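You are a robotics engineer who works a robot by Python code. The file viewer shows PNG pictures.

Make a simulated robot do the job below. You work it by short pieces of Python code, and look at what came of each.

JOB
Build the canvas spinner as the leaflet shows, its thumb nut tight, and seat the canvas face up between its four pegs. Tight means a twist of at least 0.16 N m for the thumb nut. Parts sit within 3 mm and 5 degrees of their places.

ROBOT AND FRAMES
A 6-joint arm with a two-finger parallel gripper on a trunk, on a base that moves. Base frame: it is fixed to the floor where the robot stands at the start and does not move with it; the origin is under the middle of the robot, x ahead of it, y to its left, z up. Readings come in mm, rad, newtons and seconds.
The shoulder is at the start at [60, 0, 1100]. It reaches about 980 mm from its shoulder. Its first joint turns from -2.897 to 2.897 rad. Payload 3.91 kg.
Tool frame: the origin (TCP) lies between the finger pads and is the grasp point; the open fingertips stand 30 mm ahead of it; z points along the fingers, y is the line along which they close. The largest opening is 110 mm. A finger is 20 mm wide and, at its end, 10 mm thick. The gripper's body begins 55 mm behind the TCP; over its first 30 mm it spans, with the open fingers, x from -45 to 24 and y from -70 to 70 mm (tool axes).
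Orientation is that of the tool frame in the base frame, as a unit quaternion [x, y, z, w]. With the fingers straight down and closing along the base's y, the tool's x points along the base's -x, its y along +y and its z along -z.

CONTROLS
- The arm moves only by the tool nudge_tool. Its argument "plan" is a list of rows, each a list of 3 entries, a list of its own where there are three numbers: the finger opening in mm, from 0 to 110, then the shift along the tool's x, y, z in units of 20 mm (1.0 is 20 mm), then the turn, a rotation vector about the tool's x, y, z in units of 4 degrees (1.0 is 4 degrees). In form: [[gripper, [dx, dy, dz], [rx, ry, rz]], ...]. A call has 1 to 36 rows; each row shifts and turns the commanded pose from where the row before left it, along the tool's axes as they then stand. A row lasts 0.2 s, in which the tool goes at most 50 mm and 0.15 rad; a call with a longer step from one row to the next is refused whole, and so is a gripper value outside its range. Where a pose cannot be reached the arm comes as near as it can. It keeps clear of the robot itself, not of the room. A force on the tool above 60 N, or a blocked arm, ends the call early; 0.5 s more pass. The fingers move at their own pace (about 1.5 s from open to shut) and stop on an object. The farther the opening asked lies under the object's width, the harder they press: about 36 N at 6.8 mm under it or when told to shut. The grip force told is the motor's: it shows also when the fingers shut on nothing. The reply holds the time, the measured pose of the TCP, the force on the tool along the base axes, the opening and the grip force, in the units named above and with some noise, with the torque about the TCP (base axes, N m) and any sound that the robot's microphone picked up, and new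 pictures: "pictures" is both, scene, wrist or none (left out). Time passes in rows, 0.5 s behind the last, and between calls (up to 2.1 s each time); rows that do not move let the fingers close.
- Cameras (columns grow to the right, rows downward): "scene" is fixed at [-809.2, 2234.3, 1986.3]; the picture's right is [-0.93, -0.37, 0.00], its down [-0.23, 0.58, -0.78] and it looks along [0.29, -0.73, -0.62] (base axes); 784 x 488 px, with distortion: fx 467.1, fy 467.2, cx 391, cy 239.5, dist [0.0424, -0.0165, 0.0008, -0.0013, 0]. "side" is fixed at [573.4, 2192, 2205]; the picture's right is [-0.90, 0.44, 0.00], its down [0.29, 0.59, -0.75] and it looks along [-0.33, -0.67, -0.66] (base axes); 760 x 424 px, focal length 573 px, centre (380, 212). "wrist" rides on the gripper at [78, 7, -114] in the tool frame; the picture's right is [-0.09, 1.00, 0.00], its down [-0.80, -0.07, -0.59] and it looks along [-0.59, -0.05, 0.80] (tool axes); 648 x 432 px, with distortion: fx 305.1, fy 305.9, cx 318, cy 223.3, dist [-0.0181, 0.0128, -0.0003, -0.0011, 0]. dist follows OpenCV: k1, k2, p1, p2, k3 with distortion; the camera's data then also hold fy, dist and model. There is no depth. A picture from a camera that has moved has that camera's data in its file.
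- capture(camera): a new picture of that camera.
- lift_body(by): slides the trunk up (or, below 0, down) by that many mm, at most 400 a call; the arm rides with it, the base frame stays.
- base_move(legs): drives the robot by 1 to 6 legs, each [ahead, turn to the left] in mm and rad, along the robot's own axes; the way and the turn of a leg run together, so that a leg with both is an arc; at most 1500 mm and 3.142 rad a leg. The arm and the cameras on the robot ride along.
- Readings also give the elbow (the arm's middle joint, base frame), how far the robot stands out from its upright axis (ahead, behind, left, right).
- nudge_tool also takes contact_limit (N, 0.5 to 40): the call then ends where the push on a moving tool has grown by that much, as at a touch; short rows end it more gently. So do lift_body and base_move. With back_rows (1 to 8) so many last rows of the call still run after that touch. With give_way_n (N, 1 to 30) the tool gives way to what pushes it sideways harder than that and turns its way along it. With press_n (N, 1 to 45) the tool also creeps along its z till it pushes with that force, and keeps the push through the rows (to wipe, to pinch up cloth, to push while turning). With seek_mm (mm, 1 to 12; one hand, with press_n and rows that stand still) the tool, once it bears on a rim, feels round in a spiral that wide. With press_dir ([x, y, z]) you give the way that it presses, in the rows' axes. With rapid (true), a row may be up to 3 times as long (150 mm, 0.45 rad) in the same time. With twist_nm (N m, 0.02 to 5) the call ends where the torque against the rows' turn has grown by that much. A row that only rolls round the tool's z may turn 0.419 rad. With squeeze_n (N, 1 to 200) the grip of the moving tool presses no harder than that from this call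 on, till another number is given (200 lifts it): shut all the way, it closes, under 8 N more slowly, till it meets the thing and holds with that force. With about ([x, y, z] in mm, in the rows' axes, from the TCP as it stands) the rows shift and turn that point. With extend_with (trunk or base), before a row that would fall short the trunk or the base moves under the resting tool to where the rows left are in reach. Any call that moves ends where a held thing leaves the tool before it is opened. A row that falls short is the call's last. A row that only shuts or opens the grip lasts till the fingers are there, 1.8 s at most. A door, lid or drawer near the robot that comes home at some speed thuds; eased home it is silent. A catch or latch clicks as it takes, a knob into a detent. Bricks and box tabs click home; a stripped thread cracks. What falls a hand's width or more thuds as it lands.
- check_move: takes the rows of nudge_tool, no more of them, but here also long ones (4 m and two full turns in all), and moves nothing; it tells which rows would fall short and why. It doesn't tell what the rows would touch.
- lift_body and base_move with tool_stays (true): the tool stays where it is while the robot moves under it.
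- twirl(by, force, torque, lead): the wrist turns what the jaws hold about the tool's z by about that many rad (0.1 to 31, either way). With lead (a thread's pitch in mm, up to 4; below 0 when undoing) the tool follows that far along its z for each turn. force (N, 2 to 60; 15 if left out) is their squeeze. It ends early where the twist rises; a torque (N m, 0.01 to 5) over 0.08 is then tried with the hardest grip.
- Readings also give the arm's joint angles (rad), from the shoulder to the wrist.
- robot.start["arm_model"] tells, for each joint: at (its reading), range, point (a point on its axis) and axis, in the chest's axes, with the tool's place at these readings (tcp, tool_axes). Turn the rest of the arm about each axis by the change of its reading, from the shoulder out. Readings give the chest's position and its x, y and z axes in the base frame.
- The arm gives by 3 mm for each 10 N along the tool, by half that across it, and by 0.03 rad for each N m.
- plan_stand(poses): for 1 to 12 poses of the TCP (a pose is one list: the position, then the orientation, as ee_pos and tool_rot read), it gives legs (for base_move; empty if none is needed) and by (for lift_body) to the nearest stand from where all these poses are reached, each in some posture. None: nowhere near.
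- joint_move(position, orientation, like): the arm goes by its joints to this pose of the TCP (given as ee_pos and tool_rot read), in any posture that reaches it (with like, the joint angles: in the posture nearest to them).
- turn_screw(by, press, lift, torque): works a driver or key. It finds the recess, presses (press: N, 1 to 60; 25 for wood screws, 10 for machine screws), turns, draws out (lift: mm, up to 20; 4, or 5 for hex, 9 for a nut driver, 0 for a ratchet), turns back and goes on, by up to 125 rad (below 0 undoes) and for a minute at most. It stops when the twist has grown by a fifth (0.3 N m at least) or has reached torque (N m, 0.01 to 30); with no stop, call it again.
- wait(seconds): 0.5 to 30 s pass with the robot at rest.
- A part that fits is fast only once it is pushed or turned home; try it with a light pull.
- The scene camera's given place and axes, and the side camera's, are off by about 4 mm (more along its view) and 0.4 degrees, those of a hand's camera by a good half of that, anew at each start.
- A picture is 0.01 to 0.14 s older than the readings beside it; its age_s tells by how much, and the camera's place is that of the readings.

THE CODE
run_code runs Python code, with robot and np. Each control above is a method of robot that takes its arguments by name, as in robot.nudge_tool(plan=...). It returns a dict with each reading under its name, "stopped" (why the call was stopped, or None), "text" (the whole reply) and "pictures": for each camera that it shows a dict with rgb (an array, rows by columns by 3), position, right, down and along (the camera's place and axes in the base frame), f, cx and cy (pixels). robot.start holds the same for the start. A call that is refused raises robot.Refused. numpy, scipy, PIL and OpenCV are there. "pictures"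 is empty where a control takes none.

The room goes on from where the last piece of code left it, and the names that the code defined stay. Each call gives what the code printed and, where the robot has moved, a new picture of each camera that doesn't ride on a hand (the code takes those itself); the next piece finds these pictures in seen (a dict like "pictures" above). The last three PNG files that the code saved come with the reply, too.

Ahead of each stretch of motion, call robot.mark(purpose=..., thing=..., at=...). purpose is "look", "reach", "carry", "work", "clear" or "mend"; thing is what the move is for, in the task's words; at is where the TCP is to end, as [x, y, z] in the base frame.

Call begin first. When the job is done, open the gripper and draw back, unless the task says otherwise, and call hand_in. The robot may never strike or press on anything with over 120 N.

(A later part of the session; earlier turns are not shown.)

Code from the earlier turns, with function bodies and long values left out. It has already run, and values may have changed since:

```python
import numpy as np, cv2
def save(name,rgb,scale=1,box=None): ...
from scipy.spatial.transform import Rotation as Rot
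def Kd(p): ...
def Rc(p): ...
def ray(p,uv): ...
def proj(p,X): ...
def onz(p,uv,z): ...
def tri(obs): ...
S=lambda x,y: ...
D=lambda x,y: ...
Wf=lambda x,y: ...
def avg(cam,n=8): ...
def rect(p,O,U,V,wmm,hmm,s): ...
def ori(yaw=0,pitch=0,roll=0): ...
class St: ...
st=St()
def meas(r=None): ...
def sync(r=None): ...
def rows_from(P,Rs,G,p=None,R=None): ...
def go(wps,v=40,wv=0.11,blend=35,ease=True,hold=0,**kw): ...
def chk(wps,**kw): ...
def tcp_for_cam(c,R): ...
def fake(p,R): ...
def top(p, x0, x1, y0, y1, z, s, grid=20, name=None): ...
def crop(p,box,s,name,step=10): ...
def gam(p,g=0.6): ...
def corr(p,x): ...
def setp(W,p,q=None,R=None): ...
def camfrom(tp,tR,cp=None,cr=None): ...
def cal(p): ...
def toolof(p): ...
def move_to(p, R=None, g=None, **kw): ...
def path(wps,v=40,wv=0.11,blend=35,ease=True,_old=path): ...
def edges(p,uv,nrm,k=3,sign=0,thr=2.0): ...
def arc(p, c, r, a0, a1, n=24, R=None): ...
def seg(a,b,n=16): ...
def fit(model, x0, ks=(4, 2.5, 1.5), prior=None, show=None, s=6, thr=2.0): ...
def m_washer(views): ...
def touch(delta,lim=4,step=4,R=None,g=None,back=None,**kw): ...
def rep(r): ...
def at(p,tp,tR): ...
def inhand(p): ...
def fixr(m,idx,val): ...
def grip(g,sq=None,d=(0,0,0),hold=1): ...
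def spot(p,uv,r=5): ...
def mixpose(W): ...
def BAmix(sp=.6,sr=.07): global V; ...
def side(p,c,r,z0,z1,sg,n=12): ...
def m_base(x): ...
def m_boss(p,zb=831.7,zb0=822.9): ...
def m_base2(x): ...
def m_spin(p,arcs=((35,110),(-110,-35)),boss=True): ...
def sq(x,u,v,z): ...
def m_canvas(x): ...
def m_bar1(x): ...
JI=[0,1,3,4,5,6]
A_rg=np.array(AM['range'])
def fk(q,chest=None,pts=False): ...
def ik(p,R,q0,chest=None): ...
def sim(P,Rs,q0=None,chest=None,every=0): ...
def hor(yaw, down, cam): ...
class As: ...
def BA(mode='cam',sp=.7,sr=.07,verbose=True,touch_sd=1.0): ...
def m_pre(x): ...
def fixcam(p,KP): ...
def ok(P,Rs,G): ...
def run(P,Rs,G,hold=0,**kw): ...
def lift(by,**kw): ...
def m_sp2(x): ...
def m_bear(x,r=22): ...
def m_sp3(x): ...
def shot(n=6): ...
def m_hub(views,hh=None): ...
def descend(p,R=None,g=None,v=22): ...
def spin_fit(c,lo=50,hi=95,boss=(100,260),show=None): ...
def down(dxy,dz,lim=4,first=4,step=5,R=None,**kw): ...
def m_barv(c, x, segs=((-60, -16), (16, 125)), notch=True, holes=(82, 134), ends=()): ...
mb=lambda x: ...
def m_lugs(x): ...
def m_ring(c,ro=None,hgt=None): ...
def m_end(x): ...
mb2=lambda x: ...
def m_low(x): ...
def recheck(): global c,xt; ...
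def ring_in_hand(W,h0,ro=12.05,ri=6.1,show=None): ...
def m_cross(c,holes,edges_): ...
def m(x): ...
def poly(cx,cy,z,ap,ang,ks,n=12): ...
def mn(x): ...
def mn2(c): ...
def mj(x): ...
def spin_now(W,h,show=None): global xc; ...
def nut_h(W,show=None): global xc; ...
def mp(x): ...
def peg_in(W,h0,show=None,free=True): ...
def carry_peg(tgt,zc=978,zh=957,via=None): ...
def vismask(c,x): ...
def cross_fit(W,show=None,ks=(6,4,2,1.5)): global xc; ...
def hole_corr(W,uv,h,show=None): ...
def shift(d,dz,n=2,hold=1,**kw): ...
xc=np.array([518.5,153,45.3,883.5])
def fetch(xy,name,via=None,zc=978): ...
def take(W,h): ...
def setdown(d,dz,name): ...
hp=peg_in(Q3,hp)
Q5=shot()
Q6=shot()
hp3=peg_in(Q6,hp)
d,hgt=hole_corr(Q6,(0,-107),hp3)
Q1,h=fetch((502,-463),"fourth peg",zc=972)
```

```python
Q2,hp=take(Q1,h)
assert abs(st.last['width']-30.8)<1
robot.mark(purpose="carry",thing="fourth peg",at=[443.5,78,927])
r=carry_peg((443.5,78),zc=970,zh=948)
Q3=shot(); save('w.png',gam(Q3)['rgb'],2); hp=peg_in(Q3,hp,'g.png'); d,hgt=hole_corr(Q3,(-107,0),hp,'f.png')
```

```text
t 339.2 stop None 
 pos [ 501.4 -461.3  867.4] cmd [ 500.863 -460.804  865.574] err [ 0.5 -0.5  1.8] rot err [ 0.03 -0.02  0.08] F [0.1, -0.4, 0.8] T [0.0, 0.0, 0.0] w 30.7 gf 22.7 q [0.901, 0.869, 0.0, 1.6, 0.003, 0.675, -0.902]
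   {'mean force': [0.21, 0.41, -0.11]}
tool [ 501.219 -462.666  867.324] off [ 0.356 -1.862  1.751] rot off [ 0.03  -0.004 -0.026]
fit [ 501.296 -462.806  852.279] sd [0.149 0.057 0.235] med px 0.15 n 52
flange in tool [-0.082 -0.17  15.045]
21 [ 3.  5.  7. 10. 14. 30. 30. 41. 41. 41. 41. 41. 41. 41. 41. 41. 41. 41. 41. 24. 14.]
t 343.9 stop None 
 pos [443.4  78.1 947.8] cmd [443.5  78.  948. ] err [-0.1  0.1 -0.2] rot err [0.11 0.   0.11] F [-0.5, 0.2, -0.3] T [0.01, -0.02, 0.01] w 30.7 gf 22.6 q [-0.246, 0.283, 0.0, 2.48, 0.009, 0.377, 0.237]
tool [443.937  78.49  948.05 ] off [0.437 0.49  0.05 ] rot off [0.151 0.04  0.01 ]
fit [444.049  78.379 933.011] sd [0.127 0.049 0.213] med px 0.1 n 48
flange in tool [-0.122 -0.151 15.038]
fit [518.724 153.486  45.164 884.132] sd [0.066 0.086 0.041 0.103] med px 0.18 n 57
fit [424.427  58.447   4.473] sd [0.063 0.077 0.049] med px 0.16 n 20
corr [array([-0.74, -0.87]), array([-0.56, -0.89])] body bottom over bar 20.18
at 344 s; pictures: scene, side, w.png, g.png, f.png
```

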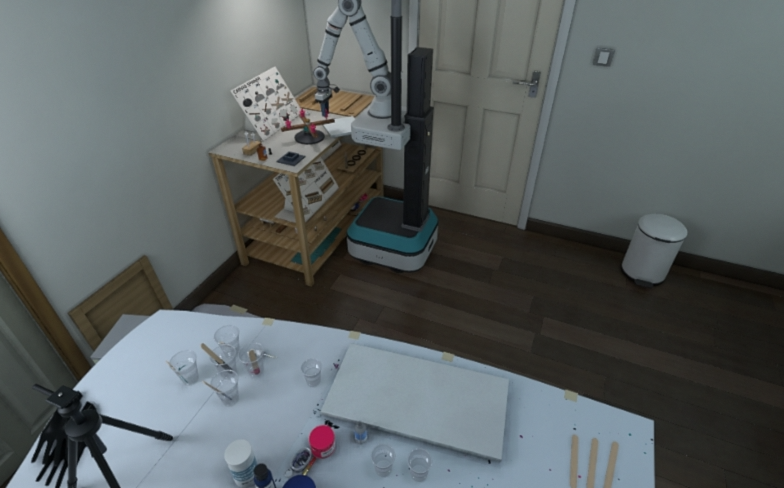

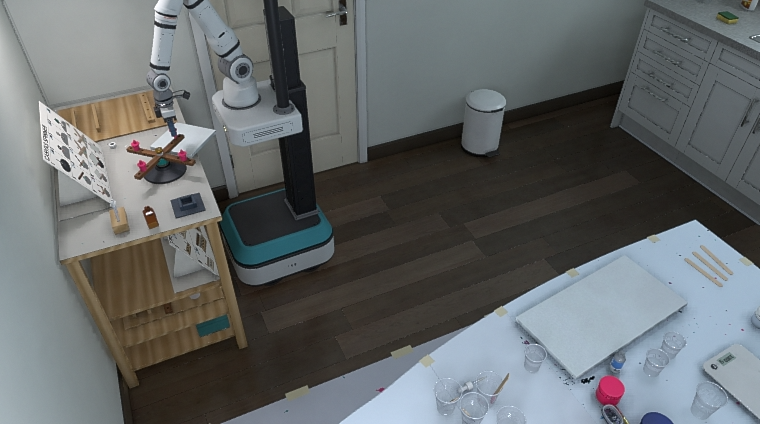

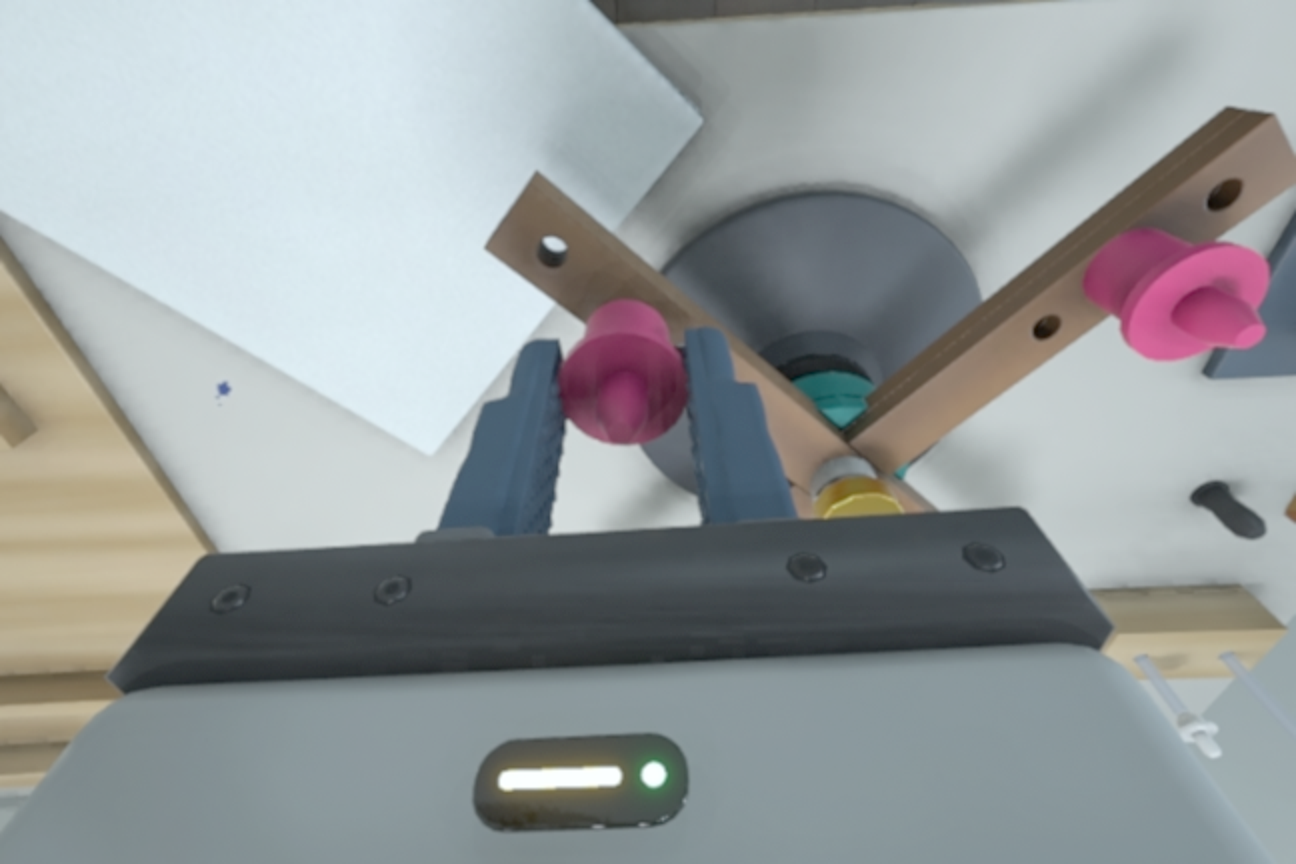

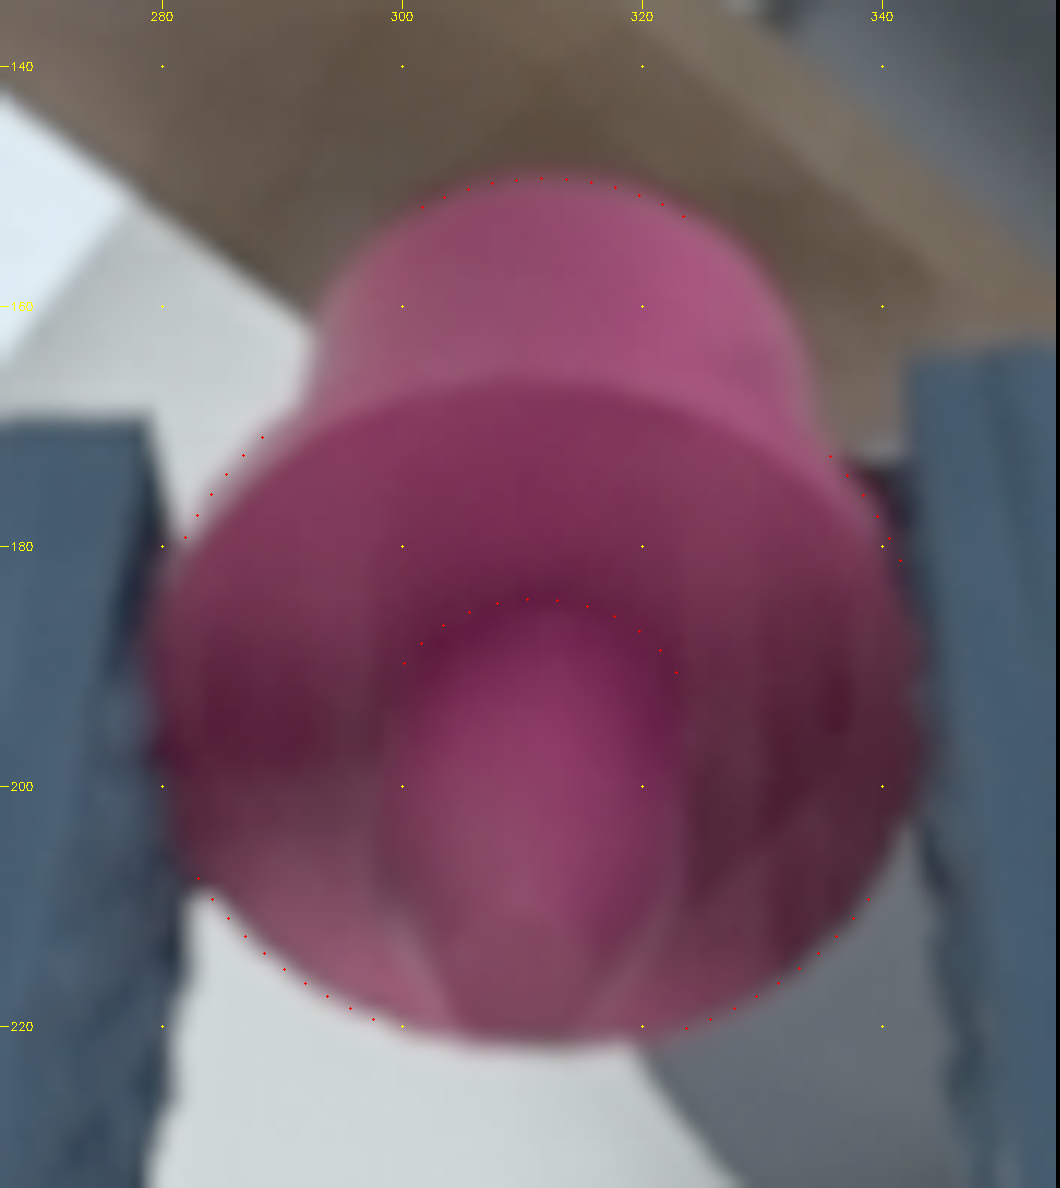

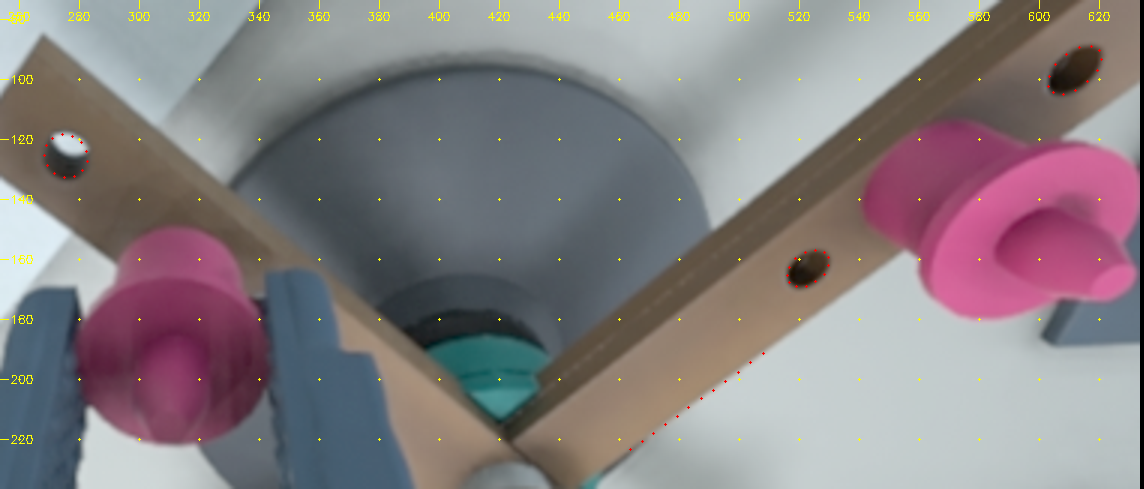

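```python
r=shift((d-[-.35,0])*0.8,0,1,hold=19,press_n=3)
Q5=shot(); hp3=peg_in(Q5,hp); d,hgt=hole_corr(Q5,(-107,0),hp); save('w.png',gam(Q5)['rgb'][80:250,220:420],6)
```

```text
t 348.1 stop None 
 pos [445.   77.8 929.4] cmd [443.698  77.784 948.05 ] err [  1.3   0.  -18.6] rot err [0.11 0.   0.11] F [-0.1, -0.7, 0.7] T [-0.03, -0.04, 0.0] w 30.7 gf 22.7 q [-0.244, 0.333, 0.0, 2.485, 0.01, 0.323, 0.234]
   {'mean force': [0.02, -0.19, -0.28]}
tool [444.973  77.466 929.691] off [  1.275  -0.318 -18.358] rot off [0.114 0.052 0.04 ]
fit [445.079  77.379 914.631] sd [0.132 0.05  0.217] med px 0.11 n 50
flange in tool [-0.119 -0.117 15.06 ]
fit [519.354 153.539  45.248 882.748] sd [0.105 0.12  0.066 0.141] med px 0.23 n 44
fit [425.21   58.4     4.521] sd [0.059 0.066 0.044] med px 0.12 n 19
corr [array([-1.02,  0.13]), array([-0.83,  0.15])] body bottom over bar 3.2
at 348 s; pictures: scene, side, w.png
```

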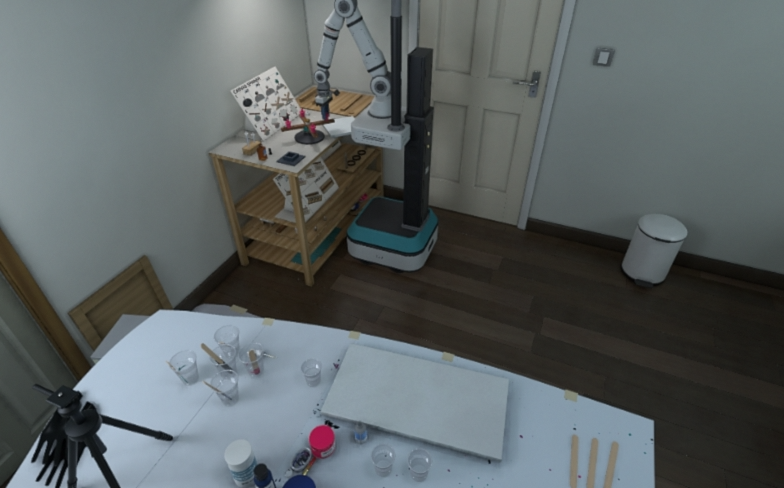

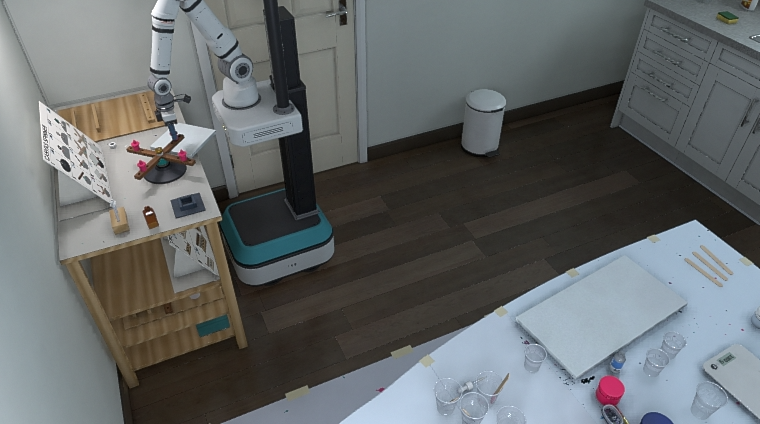

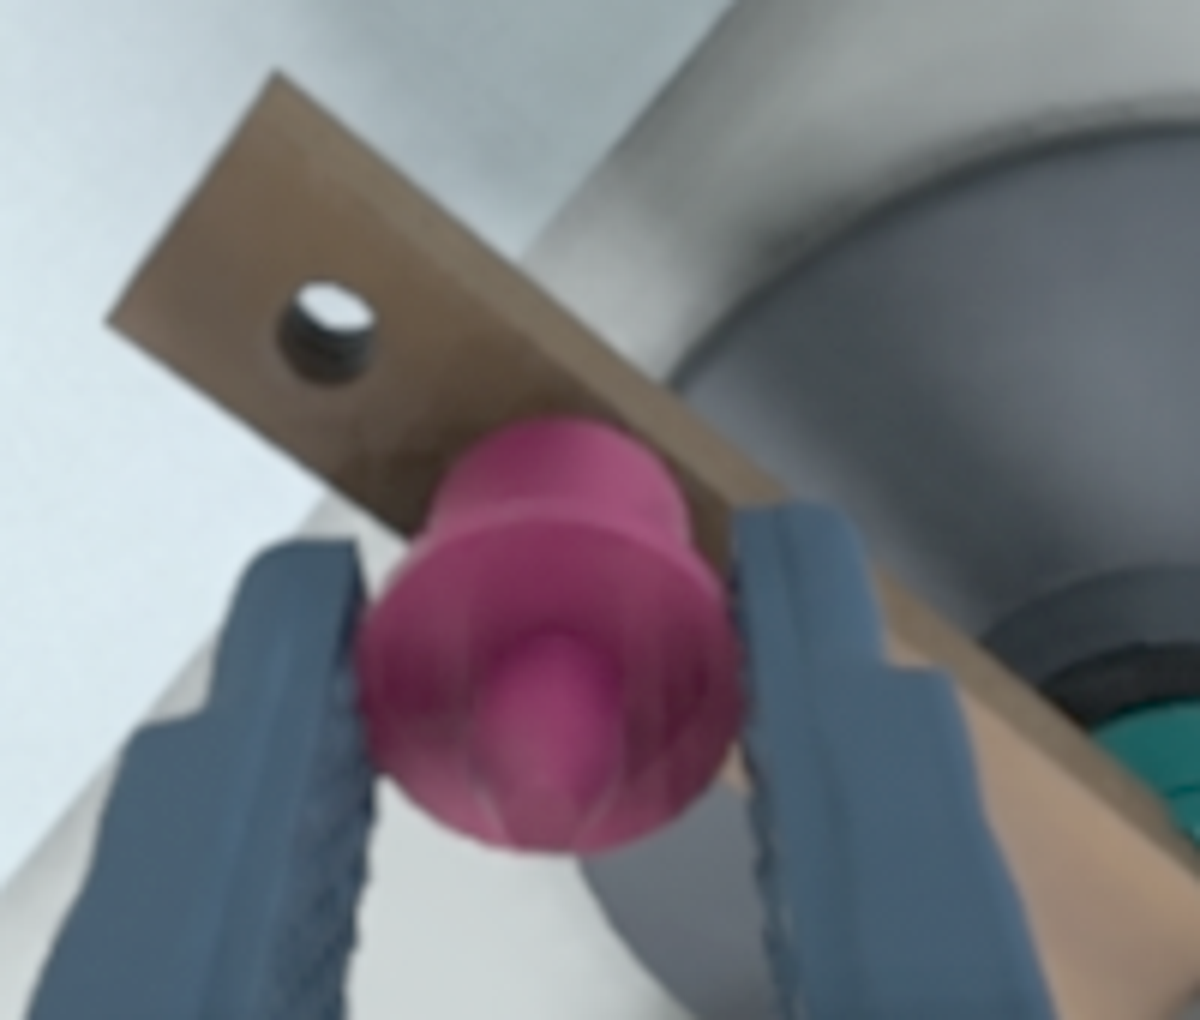

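```python
r=setdown(d,3.3,"fourth peg")
Q6=shot(); hp3=peg_in(Q6,hp); d,hgt=hole_corr(Q6,(-107,0),hp3); save('w.png',gam(Q6)['rgb'],2)
placed=[(107,0),(0,107),(0,-107),(-107,0)]
print(st.last['text'])
```

```text
t 349.8 stop None 
 pos [443.4  78.7 925.7] cmd [444.51   77.535 926.391] err [-1.1  1.2 -0.7] rot err [-0.23 -0.23 -0.46] F [-0.3, -0.2, -0.2] T [-0.05, 0.04, -0.01] w 49.7 gf 0.0 q [-0.25, 0.344, 0.0, 2.491, -0.012, 0.305, 0.269]
   {'mean force': [0.09, 0.13, 0.09]}
tool [444.028  78.138 926.228] off [-0.482  0.603 -0.163] rot off [-0.183 -0.144 -0.401]
fit [444.607  78.078 910.901] sd [0.143 0.053 0.227] med px 0.14 n 50
flange in tool [-0.541 -0.007 15.329]
fit [519.762 153.805  45.074 883.511] sd [0.095 0.105 0.062 0.107] med px 0.1 n 44
fit [425.114  59.149   4.476] sd [0.066 0.067 0.046] med px 0.13 n 19
corr [array([-0.51,  0.1 ]), array([-0.53,  0.31])] body bottom over bar -1.31
t: 349.8
ee_pos: [443.4, 78.7, 925.7]
tool_rot: [0.004, 1.0, -0.002, 0.002]
contact_force: [-0.3, -0.2, -0.2]
mean force: [0.09, 0.13, 0.09]
wrist_torque: [-0.05, 0.04, -0.01]
width: 49.7
grasp_force: 0.0
joint angles: [-0.25, 0.344, 0.0, 2.491, -0.012, 0.305, 0.269]
elbow: [299.4, 40.4, 1470.8]
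joints allow a turn about the tool's z of: [2.793, -3.316]
trunk travel left (down, up): [-533.0, 77.0]
robot x, y, heading: [75.7, 1.5, 0.001]
stands out: [421.0, 260.0, 263.0, 263.0]
chest position: [74.6, -1.1, 1109.2]
chest axes: [[1.0, 0.0001, -0.0001], [-0.0001, 1.0, 0.0], [0.0001, 0.0, 1.0]]
at 350 s; pictures: scene, side, w.png
```

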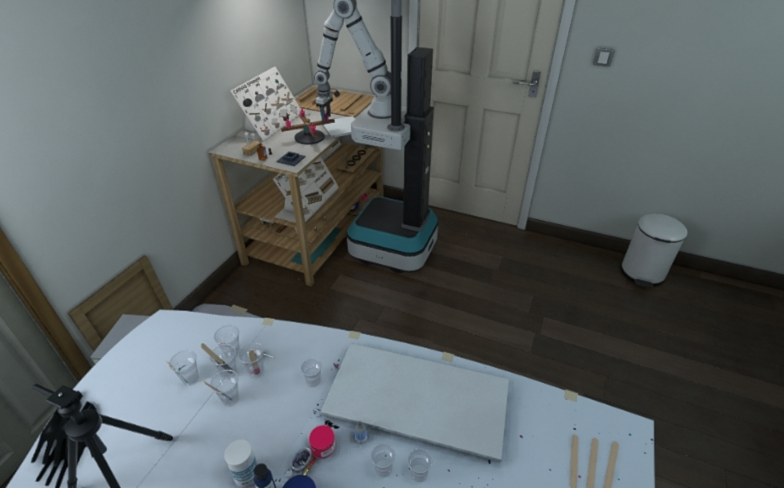

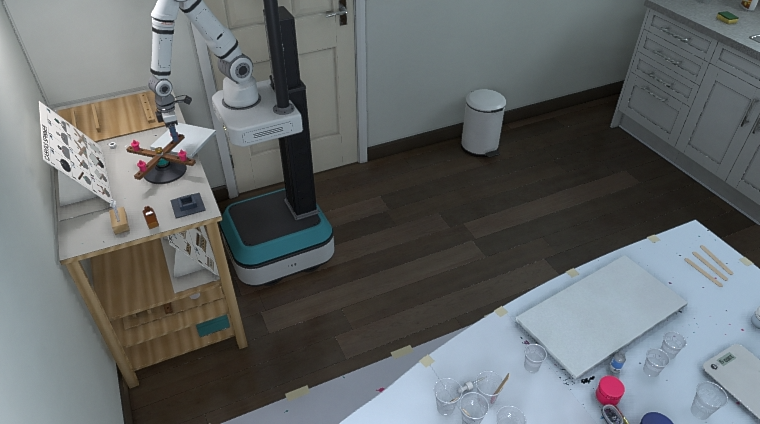

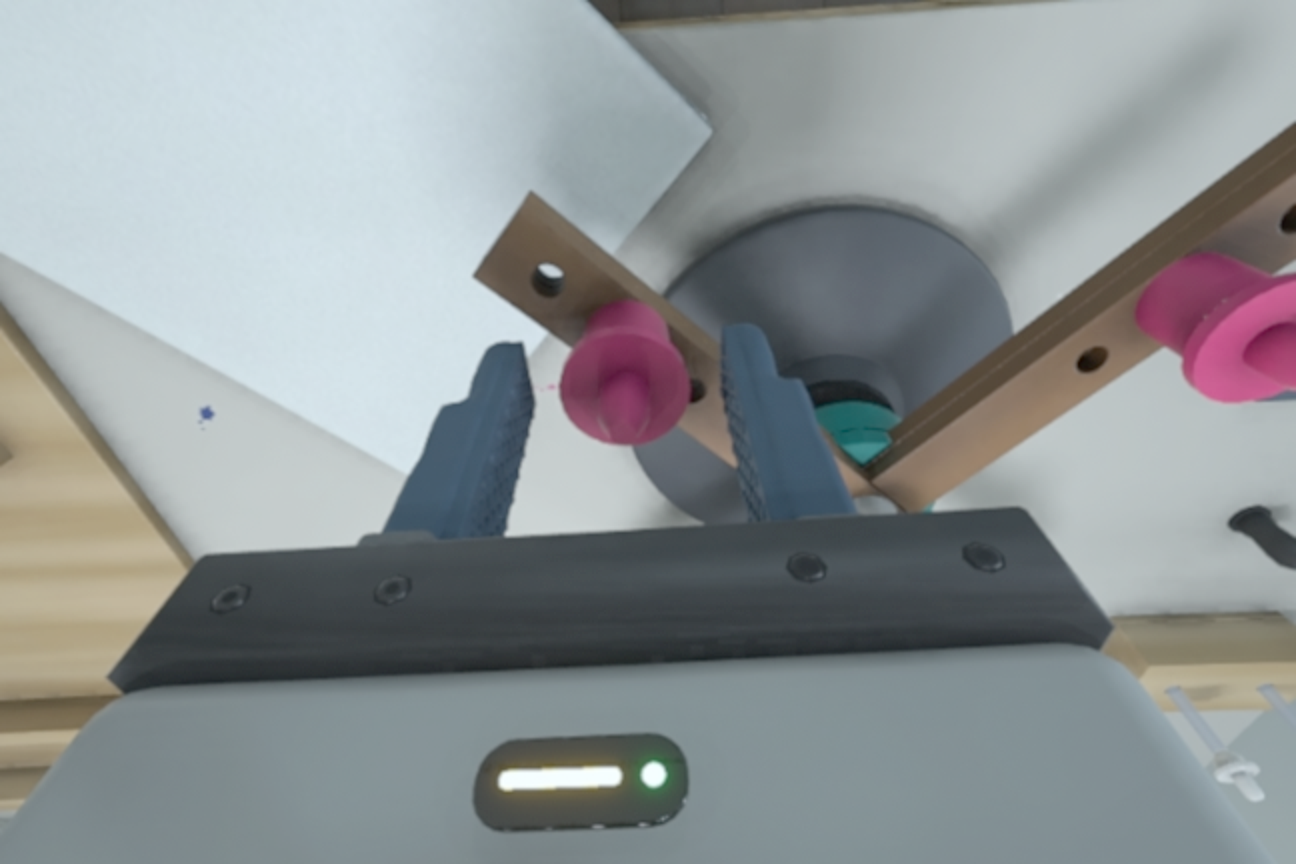

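```python
print(A_rg)
print(robot.start['arm_model'])
c=Q6['c']
print('bar end',[ (onz(c,np.array(uv,float),xc[3])[:2]-xc[:2])@np.array([np.cos(np.radians(xc[2])),np.sin(np.radians(xc[2]))]) for uv in ([265.5,95.5],[237.5,137])])
def m_can(c,E):
    return lambda x:[(c,seg(sq(x,u0,v0,813.3),sq(x,u1,v1,813.3),16)) for u0,v0,u1,v1 in E]
for W in (Q3,Q6):
    xk=fit(m_can(W['c'],[(100,-90,100,-15),(100,80,100,95),(10,-100,85,-100),(60,100,92,100)]),[403.3,-32.4,44.3],ks=(6,4,2,1.5),thr=1.0,show='f.png')
```

```text
[[-2.862  2.862]
 [-1.466  2.059]
 [ 0.     0.   ]
 [ 0.035  2.566]
 [-2.862  2.862]
 [-2.007  2.007]
 [-3.002  3.002]]
{'at': [1.20375, 0.07226, 0.0, 2.03366, 0.0, 1.03568, -1.20375], 'range': [[-2.86234, 2.86234], [-1.46608, 2.05949], [0.0, 0.0], [0.03491, 2.56563], [-2.86234, 2.86234], [-2.00713, 2.00713], [-3.00197, 3.00197]], 'point': [[60.0, 0.0, -159.8], [60.0, 0.0, 0.2], [63.1, -8.1, 119.8], [83.9, -62.1, 396.4], [127.4, -175.2, 368.5], [205.0, -377.2, 240.2], [205.0, -377.2, 170.2]], 'axis': [[0.0, 0.0, -1.0], [0.9334, 0.3588, 0.0], [0.0, 0.0, 0.0], [0.9334, 0.3588, 0.0], [0.3087, -0.8029, -0.5099], [0.9334, 0.3589, -0.0001], [-0.0001, 0.0, -1.0]], 'slides': [False, False, False, False, False, False, False], 'tcp': [205.0, -377.2, 35.2], 'tool_axes': [[-1.0, -0.0001, 0.0001], [-0.0001, 1.0, 0.0], [-0.0001, 0.0, -1.0]]}
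bar end [np.float64(-149.83342941027232), np.float64(-149.47702475370426)]
fit [404.124 -31.29   45.034] sd [0.081 0.06  0.039] med px 0.15 n 63
fit [407.249 -30.677  46.19 ] sd [0.128 0.059 0.066] med px 0.22 n 57
at 350 s; pictures: f.png
```

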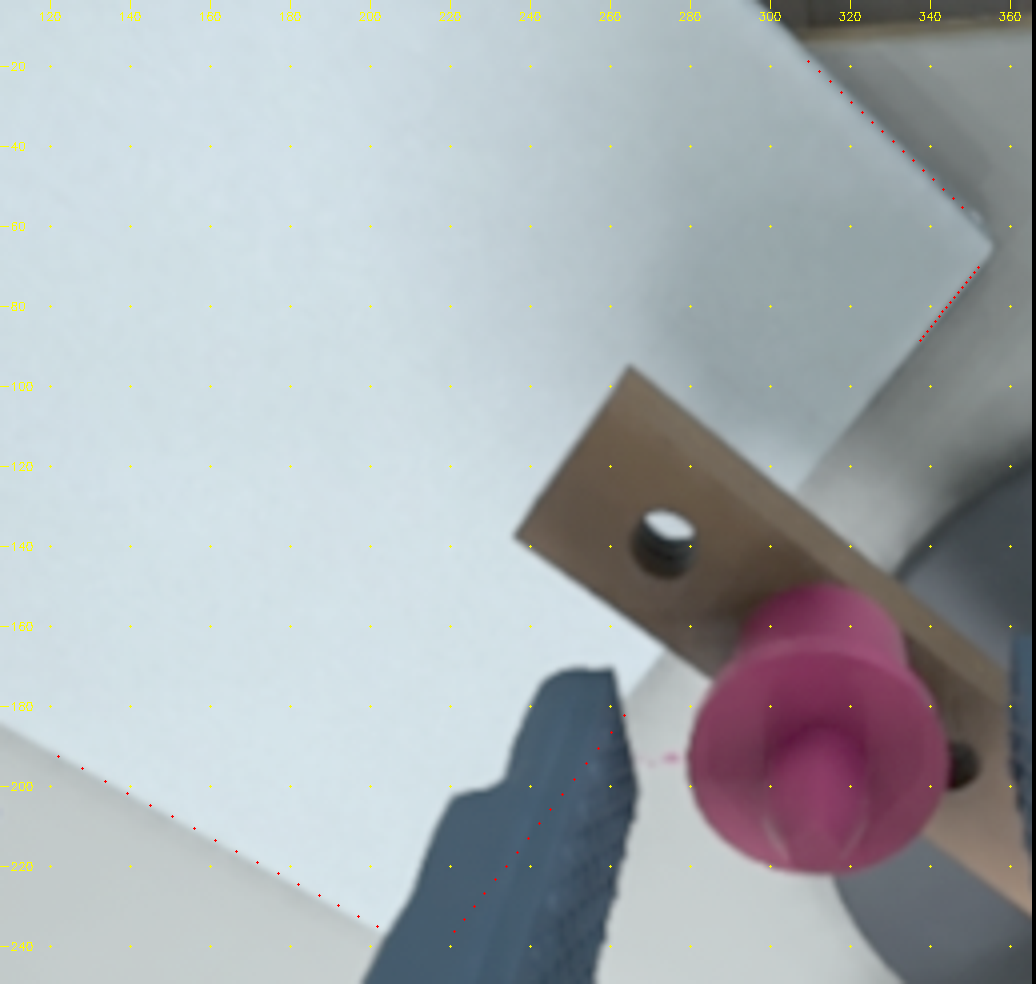

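```python
xk=np.array([404.1,-31.3,45.0]); xs_=np.array([519.3,153.6,45.1]); Hc=hor(45,0,1)
def K(u,v,z): return sq(xk,u,v,z)
def S(u,v,z): return sq(xs_,u,v,z)
def simpath(w,p0,R0_,q0,chest,label):
    keep=(st.p.copy(),st.R.copy()); st.p,st.R=np.array(p0,float),R0_
    P,Rs,G=path(w,40,.12,30,True); st.p,st.R=keep
    q=np.array(q0,float); Q=[];D=[];bad=0
    for p,R in zip(P,Rs):
        q,e=ik(p,R,q,chest); Q.append(q.copy()); bad=max(bad,e)
        _,_,J,_=fk(q,chest,True)
        cam=p+R@[78,7,-114]; pts=[cam,p+R@[0,70,-70],p+R@[0,-70,-70],J[-1],J[-2]]
        lo=np.array([chest[0]-150,-95,chest[2]-250]);hi=np.array([chest[0]+172,220,chest[2]-160])
        D.append([np.linalg.norm(np.maximum(0,np.maximum(lo-x,x-hi))) for x in pts]+[np.hypot(x[0]-chest[0]-60,x[1]) for x in (cam,J[-2])])
    Q=np.array(Q); mg=np.minimum(Q-A_rg[:,0],A_rg[:,1]-Q)[:,JI].min(0)
    print(label,len(P),'end',Q[-1][JI].round(2),'margin',mg.round(2),'step',abs(np.diff(Q,axis=0))[:,JI].max(0).round(2),'q6min',abs(Q[:,5]).min().round(2),'dist',np.min(D,0).round(0),'err',round(bad,4))
    return Q[-1]
for bx in (-60,-100,-140,-180):
    ch=np.array([bx-1,-1,1109.]); print('base',bx)
    p0=np.array([444+bx-75.7,78,985]); q,_=ik(np.array([444,78,985.]),ori(0),st.last['joint angles'])
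    q=simpath([(K(-175,45,890),Hc,50),(K(-160,45,806.5),Hc,50),(K(-107,45,806.5),Hc,50)],p0,ori(0),q,ch,' reach')
    q=simpath([(K(-107,45,830),Hc,0),(K(-170,45,845),Hc,0),(K(-170,45,960),Hc,0),(S(-107,45,960),Hc,0),(S(-107,45,918),Hc,0),(S(-200,45,918),Hc,0)],K(-107,45,806.5),Hc,q,ch,' carry')
```

```text
base -60
 reach 20 end [ 0.96  1.36  2.24  1.41  1.49 -2.03] margin [ 1.68  0.69 -0.12  1.36  0.52  0.97] step [0.13 0.11 0.07 0.38 0.11 0.45] q6min 0.36 dist [ 30. 116. 117. 110. 139. 174. 249.] err 0.0001
 carry 18 end [ 0.46  1.09  2.56  1.86  1.73 -2.06] margin [ 1.68  0.73 -0.03  0.66  0.22  0.95] step [0.16 0.11 0.07 0.15 0.06 0.08] q6min 1.43 dist [ 39. 118. 118. 107.  90. 180. 226.] err 0.0001
base -100
 reach 20 end [ 0.85  1.34  2.19  1.51  1.55 -1.96] margin [ 1.8   0.72 -0.08  1.35  0.46  1.04] step [0.12 0.1  0.07 0.37 0.11 0.43] q6min 0.36 dist [ 57. 149. 145. 132. 151. 195. 264.] err 0.0001
 carry 18 end [ 0.39  1.05  2.48  1.94  1.71 -1.93] margin [1.8  0.75 0.05 0.63 0.27 1.05] step [0.14 0.11 0.07 0.13 0.04 0.07] q6min 1.49 dist [ 67. 151. 151. 141. 128. 212. 263.] err 0.0001
base -140
 reach 20 end [ 0.76  1.32  2.13  1.6   1.58 -1.88] margin [ 1.91  0.74 -0.04  1.26  0.43  1.12] step [0.11 0.1  0.07 0.36 0.11 0.42] q6min 0.37 dist [ 87. 183. 170. 157. 166. 214. 278.] err 0.0001
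 carry 18 end [ 0.34  1.02  2.39  2.    1.68 -1.81] margin [1.91 0.77 0.13 0.61 0.32 1.13] step [0.12 0.11 0.06 0.12 0.03 0.06] q6min 1.53 dist [ 99. 187. 188. 172. 160. 245. 300.] err 0.0001
base -180
 reach 20 end [ 0.68  1.31  2.06  1.68  1.59 -1.8 ] margin [ 2.    0.75 -0.    1.19  0.41  1.2 ] step [0.11 0.1  0.07 0.35 0.11 0.41] q6min 0.37 dist [116. 216. 190. 182. 185. 229. 291.] err 0.0001
 carry 18 end [ 0.3   1.01  2.29  2.05  1.64 -1.71] margin [2.   0.78 0.22 0.59 0.36 1.21] step [0.11 0.11 0.06 0.11 0.04 0.05] q6min 1.56 dist [135. 224. 225. 205. 193. 278. 338.] err 0.0
at 350 s; pictures: none, as the robot has not moved
```

```python
def jpath(q0,q1,chest,wv=.125,v=42):
    s=np.linspace(0,1,400); F=[fk(q0+(q1-q0)*t,chest) for t in s]
    cost=np.r_[0,np.cumsum([max(np.linalg.norm(F[i+1][0]-F[i][0])/v,np.linalg.norm(Rot.from_matrix(F[i+1][1]@F[i][1].T).as_rotvec())/wv) for i in range(len(s)-1)])]
    n=int(np.ceil(cost[-1]))+2; w=np.r_[.35,.7,np.ones(n-4),.7,.35]; u=np.cumsum(w)/w.sum()*cost[-1]
    T=np.interp(u,cost,s); F=[fk(q0+(q1-q0)*t,chest) for t in T]
    return [f[0] for f in F],[f[1] for f in F]
bx=-160; ch=np.array([bx-1,-1,1109.])
q0,_=ik(np.array([444,78,985.]),ori(0),st.last['joint angles'])
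q1,e=ik(K(-155,45,868),Hc,np.array([.7,1.3,0,2.1,1.6,1.58,-1.85]),ch); print(q0,q1,e)
P,Rs=jpath(q0,q1,ch); print(len(P))
for p,R in zip(P,Rs): print(p.round(0),'tip',(p+R@[0,0,30]).round(0),'cam',(p+R@[78,7,-114]).round(0),'z',R[:,2].round(2))
```

```text
[-0.25   0.179  0.     2.461  0.     0.502  0.25 ] [ 0.858  1.153  0.     2.216  1.5    1.554 -1.797] 6.473778718504663e-08
22
[205.  73. 979.] tip [204.  73. 949.] cam [ 132.   80. 1096.] z [-0.04  0.01 -1.  ]
[198.  64. 969.] tip [194.  65. 939.] cam [ 134.   69. 1092.] z [-0.12  0.03 -0.99]
[188.  54. 956.] tip [181.  57. 927.] cam [ 138.   54. 1085.] z [-0.23  0.09 -0.97]
[179.  47. 946.] tip [169.  52. 918.] cam [ 141.   39. 1079.] z [-0.31  0.17 -0.94]
[172.  44. 937.] tip [161.  52. 911.] cam [ 144.   24. 1072.] z [-0.38  0.26 -0.89]
[168.  42. 931.] tip [155.  53. 906.] cam [ 147.    9. 1064.] z [-0.41  0.36 -0.83]
[166.  41. 926.] tip [154.  55. 903.] cam [ 149.   -5. 1055.] z [-0.43  0.47 -0.77]
[168.  40. 922.] tip [155.  57. 900.] cam [ 150.  -19. 1046.] z [-0.42  0.57 -0.71]
[172.  39. 918.] tip [160.  59. 899.] cam [ 151.  -32. 1035.] z [-0.38  0.67 -0.64]
[178.  37. 915.] tip [168.  59. 898.] cam [ 150.  -45. 1024.] z [-0.33  0.75 -0.57]
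[186.  33. 913.] tip [178.  57. 898.] cam [ 149.  -56. 1012.] z [-0.26  0.83 -0.5 ]
[195.  27. 910.] tip [190.  53. 897.] cam [ 148.  -67. 1000.] z [-0.17  0.88 -0.44]
[205.  19. 907.] tip [202.  47. 896.] cam [146. -77. 987.] z [-0.08  0.92 -0.37]
[215.   9. 904.] tip [216.  38. 895.] cam [143. -86. 974.] z [ 0.02  0.95 -0.31]
[225.  -3. 901.] tip [229.  26. 893.] cam [141. -95. 960.] z [ 0.13  0.96 -0.25]
[234. -17. 897.] tip [241.  12. 891.] cam [ 138. -102.  946.] z [ 0.23  0.95 -0.2 ]
[243. -32. 892.] tip [253.  -4. 888.] cam [ 136. -109.  933.] z [ 0.34  0.93 -0.15]
[250. -49. 887.] tip [263. -23. 884.] cam [ 133. -116.  918.] z [ 0.44  0.89 -0.11]
[256. -68. 881.] tip [272. -43. 879.] cam [ 131. -122.  904.] z [ 0.53  0.84 -0.07]
[260. -88. 875.] tip [279. -64. 874.] cam [ 129. -128.  890.] z [ 0.62  0.78 -0.03]
[ 262. -102.  870.] tip [283. -80. 870.] cam [ 128. -132.  880.] z [ 0.68  0.73 -0.01]
[ 263. -109.  868.] tip [284. -88. 868.] cam [ 127. -135.  875.] z [ 0.71  0.71 -0.  ]
at 350 s; pictures: none, as the robot has not moved
```

```python
from scipy.spatial.transform import Slerp
def wpath(q0,q1,chest,n=20,lead=1.0):
    (p0,R0_,J0,_),(p1,R1_,J1,_)=fk(q0,chest,True),fk(q1,chest,True); L=np.linalg.norm(J0[4]-p0)
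    sl=Slerp([0,1],Rot.from_matrix([R0_,R1_])); w=np.r_[.35,.7,np.ones(n-4),.7,.35]; T=np.clip(np.cumsum(w)/w.sum(),0,1); P=[];Rs=[]
    for t in T:
        J=fk(q0+(q1-q0)*t,chest,True)[2]; R=sl(t**lead).as_matrix(); P.append(J[4]+L*R[:,2]); Rs.append(R)
    return P,Rs
P,Rs=wpath(q0,q1,ch,20)
for p,R in zip(P,Rs): print(p.round(0),'tip',(p+R@[0,0,30]).round(0),'cam',(p+R@[78,7,-114]).round(0),'z',R[:,2].round(2))
sim(P,Rs,q0,ch,every=2); print([round(np.linalg.norm(Rot.from_matrix(b@a.T).as_rotvec()),3) for a,b in zip(Rs,Rs[1:])], np.linalg.norm(P[-1]-K(-155,45,868)))
```

```text
[215.  78. 980.] tip [216.  79. 950.] cam [ 136.   83. 1093.] z [ 0.01  0.03 -1.  ]
[229.  77. 970.] tip [230.  80. 940.] cam [ 147.   77. 1082.] z [ 0.04  0.09 -1.  ]
[247.  74. 958.] tip [249.  79. 928.] cam [ 161.   68. 1066.] z [ 0.07  0.16 -0.98]
[264.  70. 946.] tip [267.  77. 917.] cam [ 174.   58. 1050.] z [ 0.11  0.24 -0.96]
[279.  64. 935.] tip [284.  74. 907.] cam [ 185.   47. 1035.] z [ 0.16  0.31 -0.94]
[292.  57. 925.] tip [298.  68. 898.] cam [ 195.   35. 1021.] z [ 0.2   0.38 -0.9 ]
[304.  48. 917.] tip [311.  61. 891.] cam [ 202.   22. 1007.] z [ 0.24  0.45 -0.86]
[313.  38. 909.] tip [322.  53. 885.] cam [207.   8. 993.] z [ 0.29  0.51 -0.81]
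[320.  27. 902.] tip [330.  44. 879.] cam [211.  -6. 980.] z [ 0.33  0.56 -0.76]
[325.  15. 896.] tip [336.  33. 875.] cam [212. -20. 968.] z [ 0.38  0.61 -0.7 ]
[327.   2. 891.] tip [339.  21. 872.] cam [210. -35. 956.] z [ 0.42  0.65 -0.63]
[327. -12. 886.] tip [341.   9. 869.] cam [207. -50. 944.] z [ 0.46  0.68 -0.56]
[324. -26. 883.] tip [339.  -5. 868.] cam [201. -64. 933.] z [ 0.51  0.71 -0.49]
[319. -40. 879.] tip [336. -18. 867.] cam [193. -78. 922.] z [ 0.55  0.73 -0.41]
[312. -54. 876.] tip [330. -32. 866.] cam [184. -91. 912.] z [ 0.58  0.74 -0.33]
[303. -69. 874.] tip [321. -46. 866.] cam [ 172. -103.  903.] z [ 0.62  0.74 -0.25]
[292. -82. 872.] tip [311. -60. 867.] cam [ 159. -115.  893.] z [ 0.65  0.74 -0.17]
[278. -96. 870.] tip [299. -74. 867.] cam [ 144. -125.  884.] z [ 0.68  0.73 -0.09]
[ 268. -105.  869.] tip [289. -83. 868.] cam [ 133. -132.  878.] z [ 0.7   0.72 -0.03]
[ 263. -109.  868.] tip [284. -88. 868.] cam [ 127. -135.  875.] z [ 0.71  0.71 -0.  ]
rows 20 end q [ 0.858  1.153  2.216  1.5    1.554 -1.797] margin [2.004 0.907 0.104 1.16  0.453 1.205] max step [0.061 0.054 0.014 0.324 0.096 0.339] min|q6| 0.34 err 0.0001
[[-0.25   0.179  2.461  0.     0.502  0.25 ]
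 [-0.186  0.235  2.447  0.192  0.414  0.047]
 [-0.063  0.343  2.42   0.78   0.338 -0.567]
 [ 0.059  0.451  2.393  1.331  0.418 -1.155]
 [ 0.182  0.558  2.366  1.592  0.584 -1.461]
 [ 0.304  0.666  2.338  1.687  0.773 -1.61 ]
 [ 0.427  0.773  2.311  1.702  0.964 -1.691]
 [ 0.549  0.881  2.284  1.675  1.148 -1.74 ]
 [ 0.671  0.989  2.257  1.619  1.32  -1.77 ]
 [ 0.794  1.096  2.23   1.545  1.478 -1.79 ]
 [ 0.858  1.153  2.216  1.5    1.554 -1.797]]
[np.float64(0.066), np.float64(0.095), np.float64(0.095), np.float64(0.095), np.float64(0.095), np.float64(0.095), np.float64(0.095), np.float64(0.095), np.float64(0.095), np.float64(0.095), np.float64(0.095), np.float64(0.095), np.float64(0.095), np.float64(0.095), np.float64(0.095), np.float64(0.095), np.float64(0.095), np.float64(0.066), np.float64(0.033)] 0.01971252823434666
at 350 s; pictures: none, as the robot has not moved
```

```python
robot.mark(purpose="clear",thing="fourth peg",at=[444,78,982])
r=go([([st.p[0],st.p[1],982],ori(0),46)],v=30)
robot.mark(purpose="reach",thing="canvas",at=K(-107,45,806.5).round(1).tolist())
r=robot.base_move(legs=[[-235,0]]); st.last=r; sync(r); print(r['text'])
B1=shot(); save('w.png',gam(B1)['rgb'],2)
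```

```text
t 351.0 stop None 
 pos [442.6  76.9 982.1] cmd [444.028  78.138 982.   ] err [-1.4 -1.2  0.1] rot err [-0.11 -0.11  0.11] F [1.2, 0.4, -0.4] T [-0.03, 0.01, 0.0] w 45.8 gf 0.0 q [-0.246, 0.18, 0.0, 2.466, -0.009, 0.494, 0.253]
t: 353.1
ee_pos: [201.3, 78.1, 982.8]
tool_rot: [-0.001, 1.0, -0.001, 0.0]
contact_force: [0.4, 0.2, -0.4]
wrist_torque: [0.01, 0.06, 0.02]
width: 45.8
grasp_force: 0.1
joint angles: [-0.248, 0.182, 0.0, 2.466, -0.009, 0.494, 0.255]
elbow: [-2.8, 26.7, 1493.2]
trunk travel left (down, up): [-533.0, 77.0]
robot x, y, heading: [-168.2, -2.6, 0.004]
stands out: [424.0, 260.0, 263.0, 263.0]
chest position: [-166.7, 0.2, 1108.1]
chest axes: [[1.0, 0.0006, -0.0007], [-0.0006, 1.0, 0.0], [0.0007, 0.0, 1.0]]
tool [201.524  77.266 982.743] off [ 0.224 -0.834 -0.057] rot off [-0.078  0.02  -0.03 ]
at 353 s; pictures: scene, side, w.png
```

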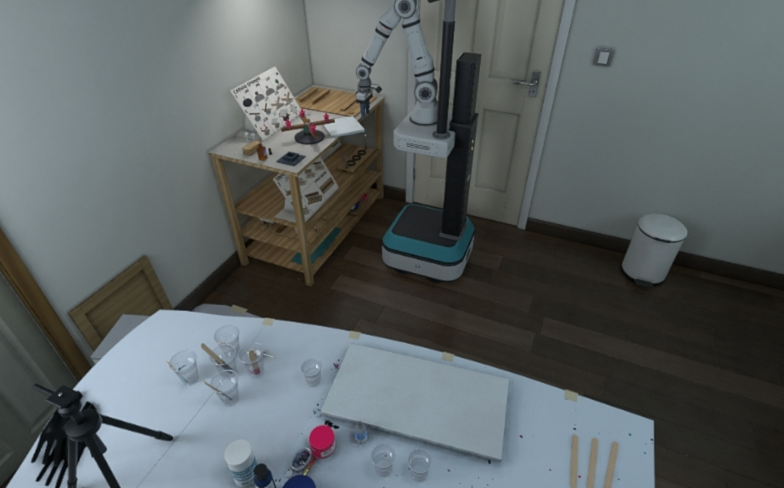

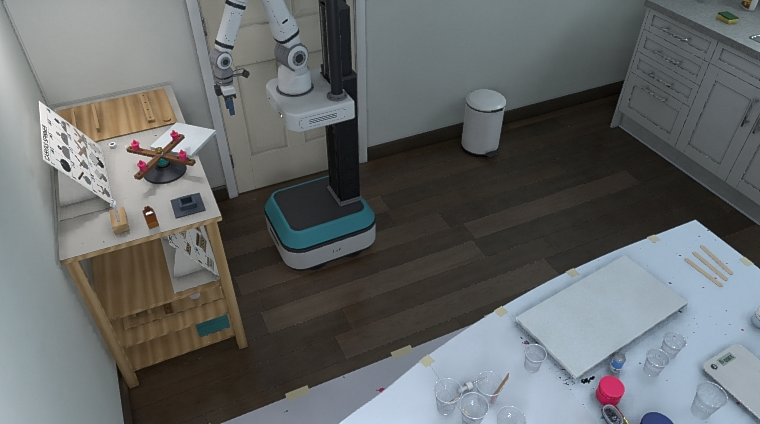

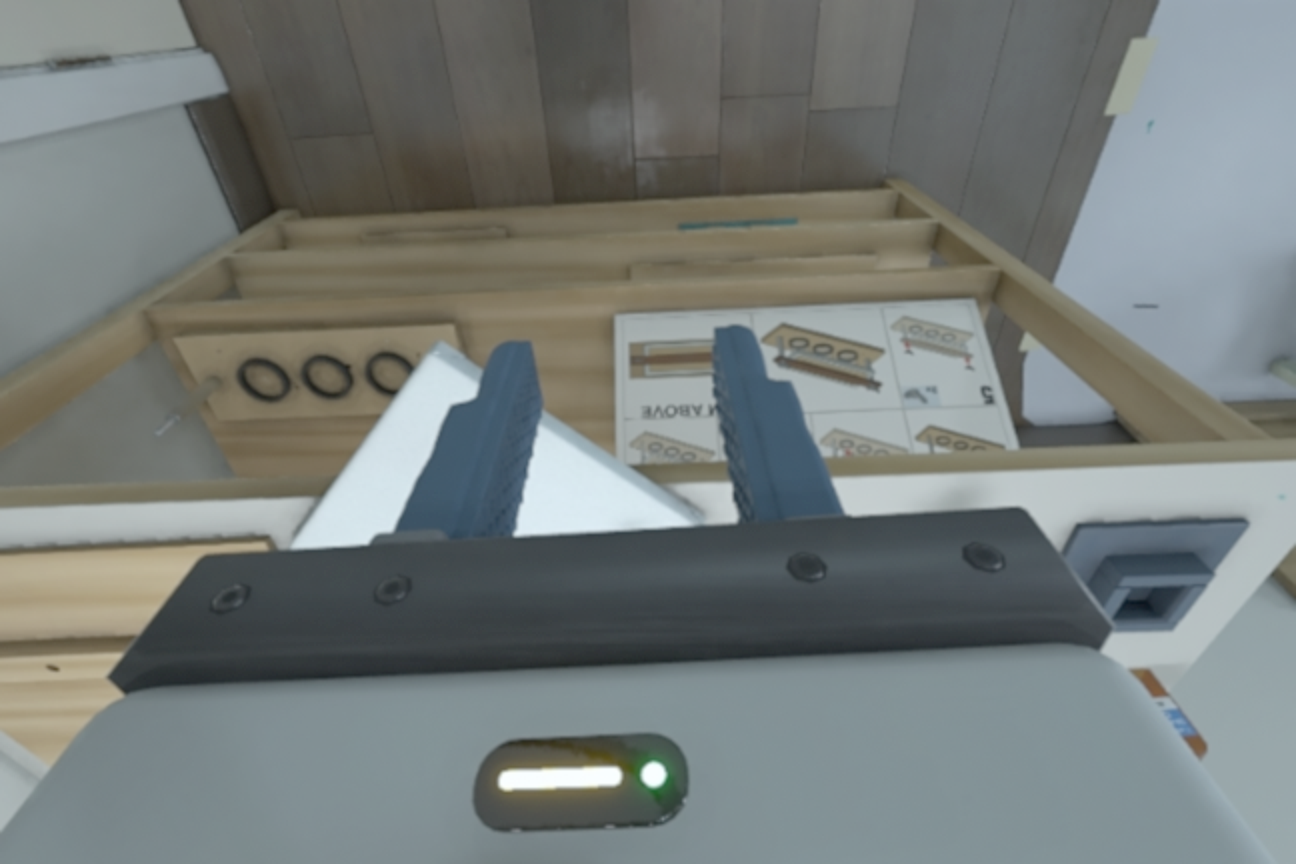

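```python
ch=np.array(st.last['chest position']); q0,_=ik(st.p,st.R,st.last['joint angles'],ch)
q1,e=ik(K(-155,45,872),Hc,np.array([.85,1.15,0,2.2,1.5,1.55,-1.8]),ch)
P,Rs=wpath(q0,q1,ch,20); sim(P,Rs)
r=run(P,Rs,[44]*len(P),hold=1)
B2=shot(); save('w.png',np.rot90(gam(B2)['rgb']).copy(),2)
```

```text
rows 20 end q [ 0.848  1.138  2.213  1.51   1.558 -1.779] margin [2.015 0.922 0.1   1.161 0.449 1.223] max step [0.061 0.053 0.014 0.324 0.096 0.338] min|q6| 0.34 err 0.0001
t 357.6 stop None 
 pos [ 262.  -107.6  871.6] cmd [ 262.665 -109.068  872.004] err [-0.7  1.5 -0.4] rot err [-0.16 -0.37 -0.  ] F [0.1, 0.1, 0.1] T [0.0, 0.0, -0.02] w 44.0 gf 0.1 q [0.843, 1.141, 0.0, 2.213, 1.515, 1.562, -1.789]
tool [ 262.22  -107.7    872.417] off [-0.445  1.368  0.413] rot off [-0.095 -0.339 -0.061]
at 358 s; pictures: scene, side, w.png
```

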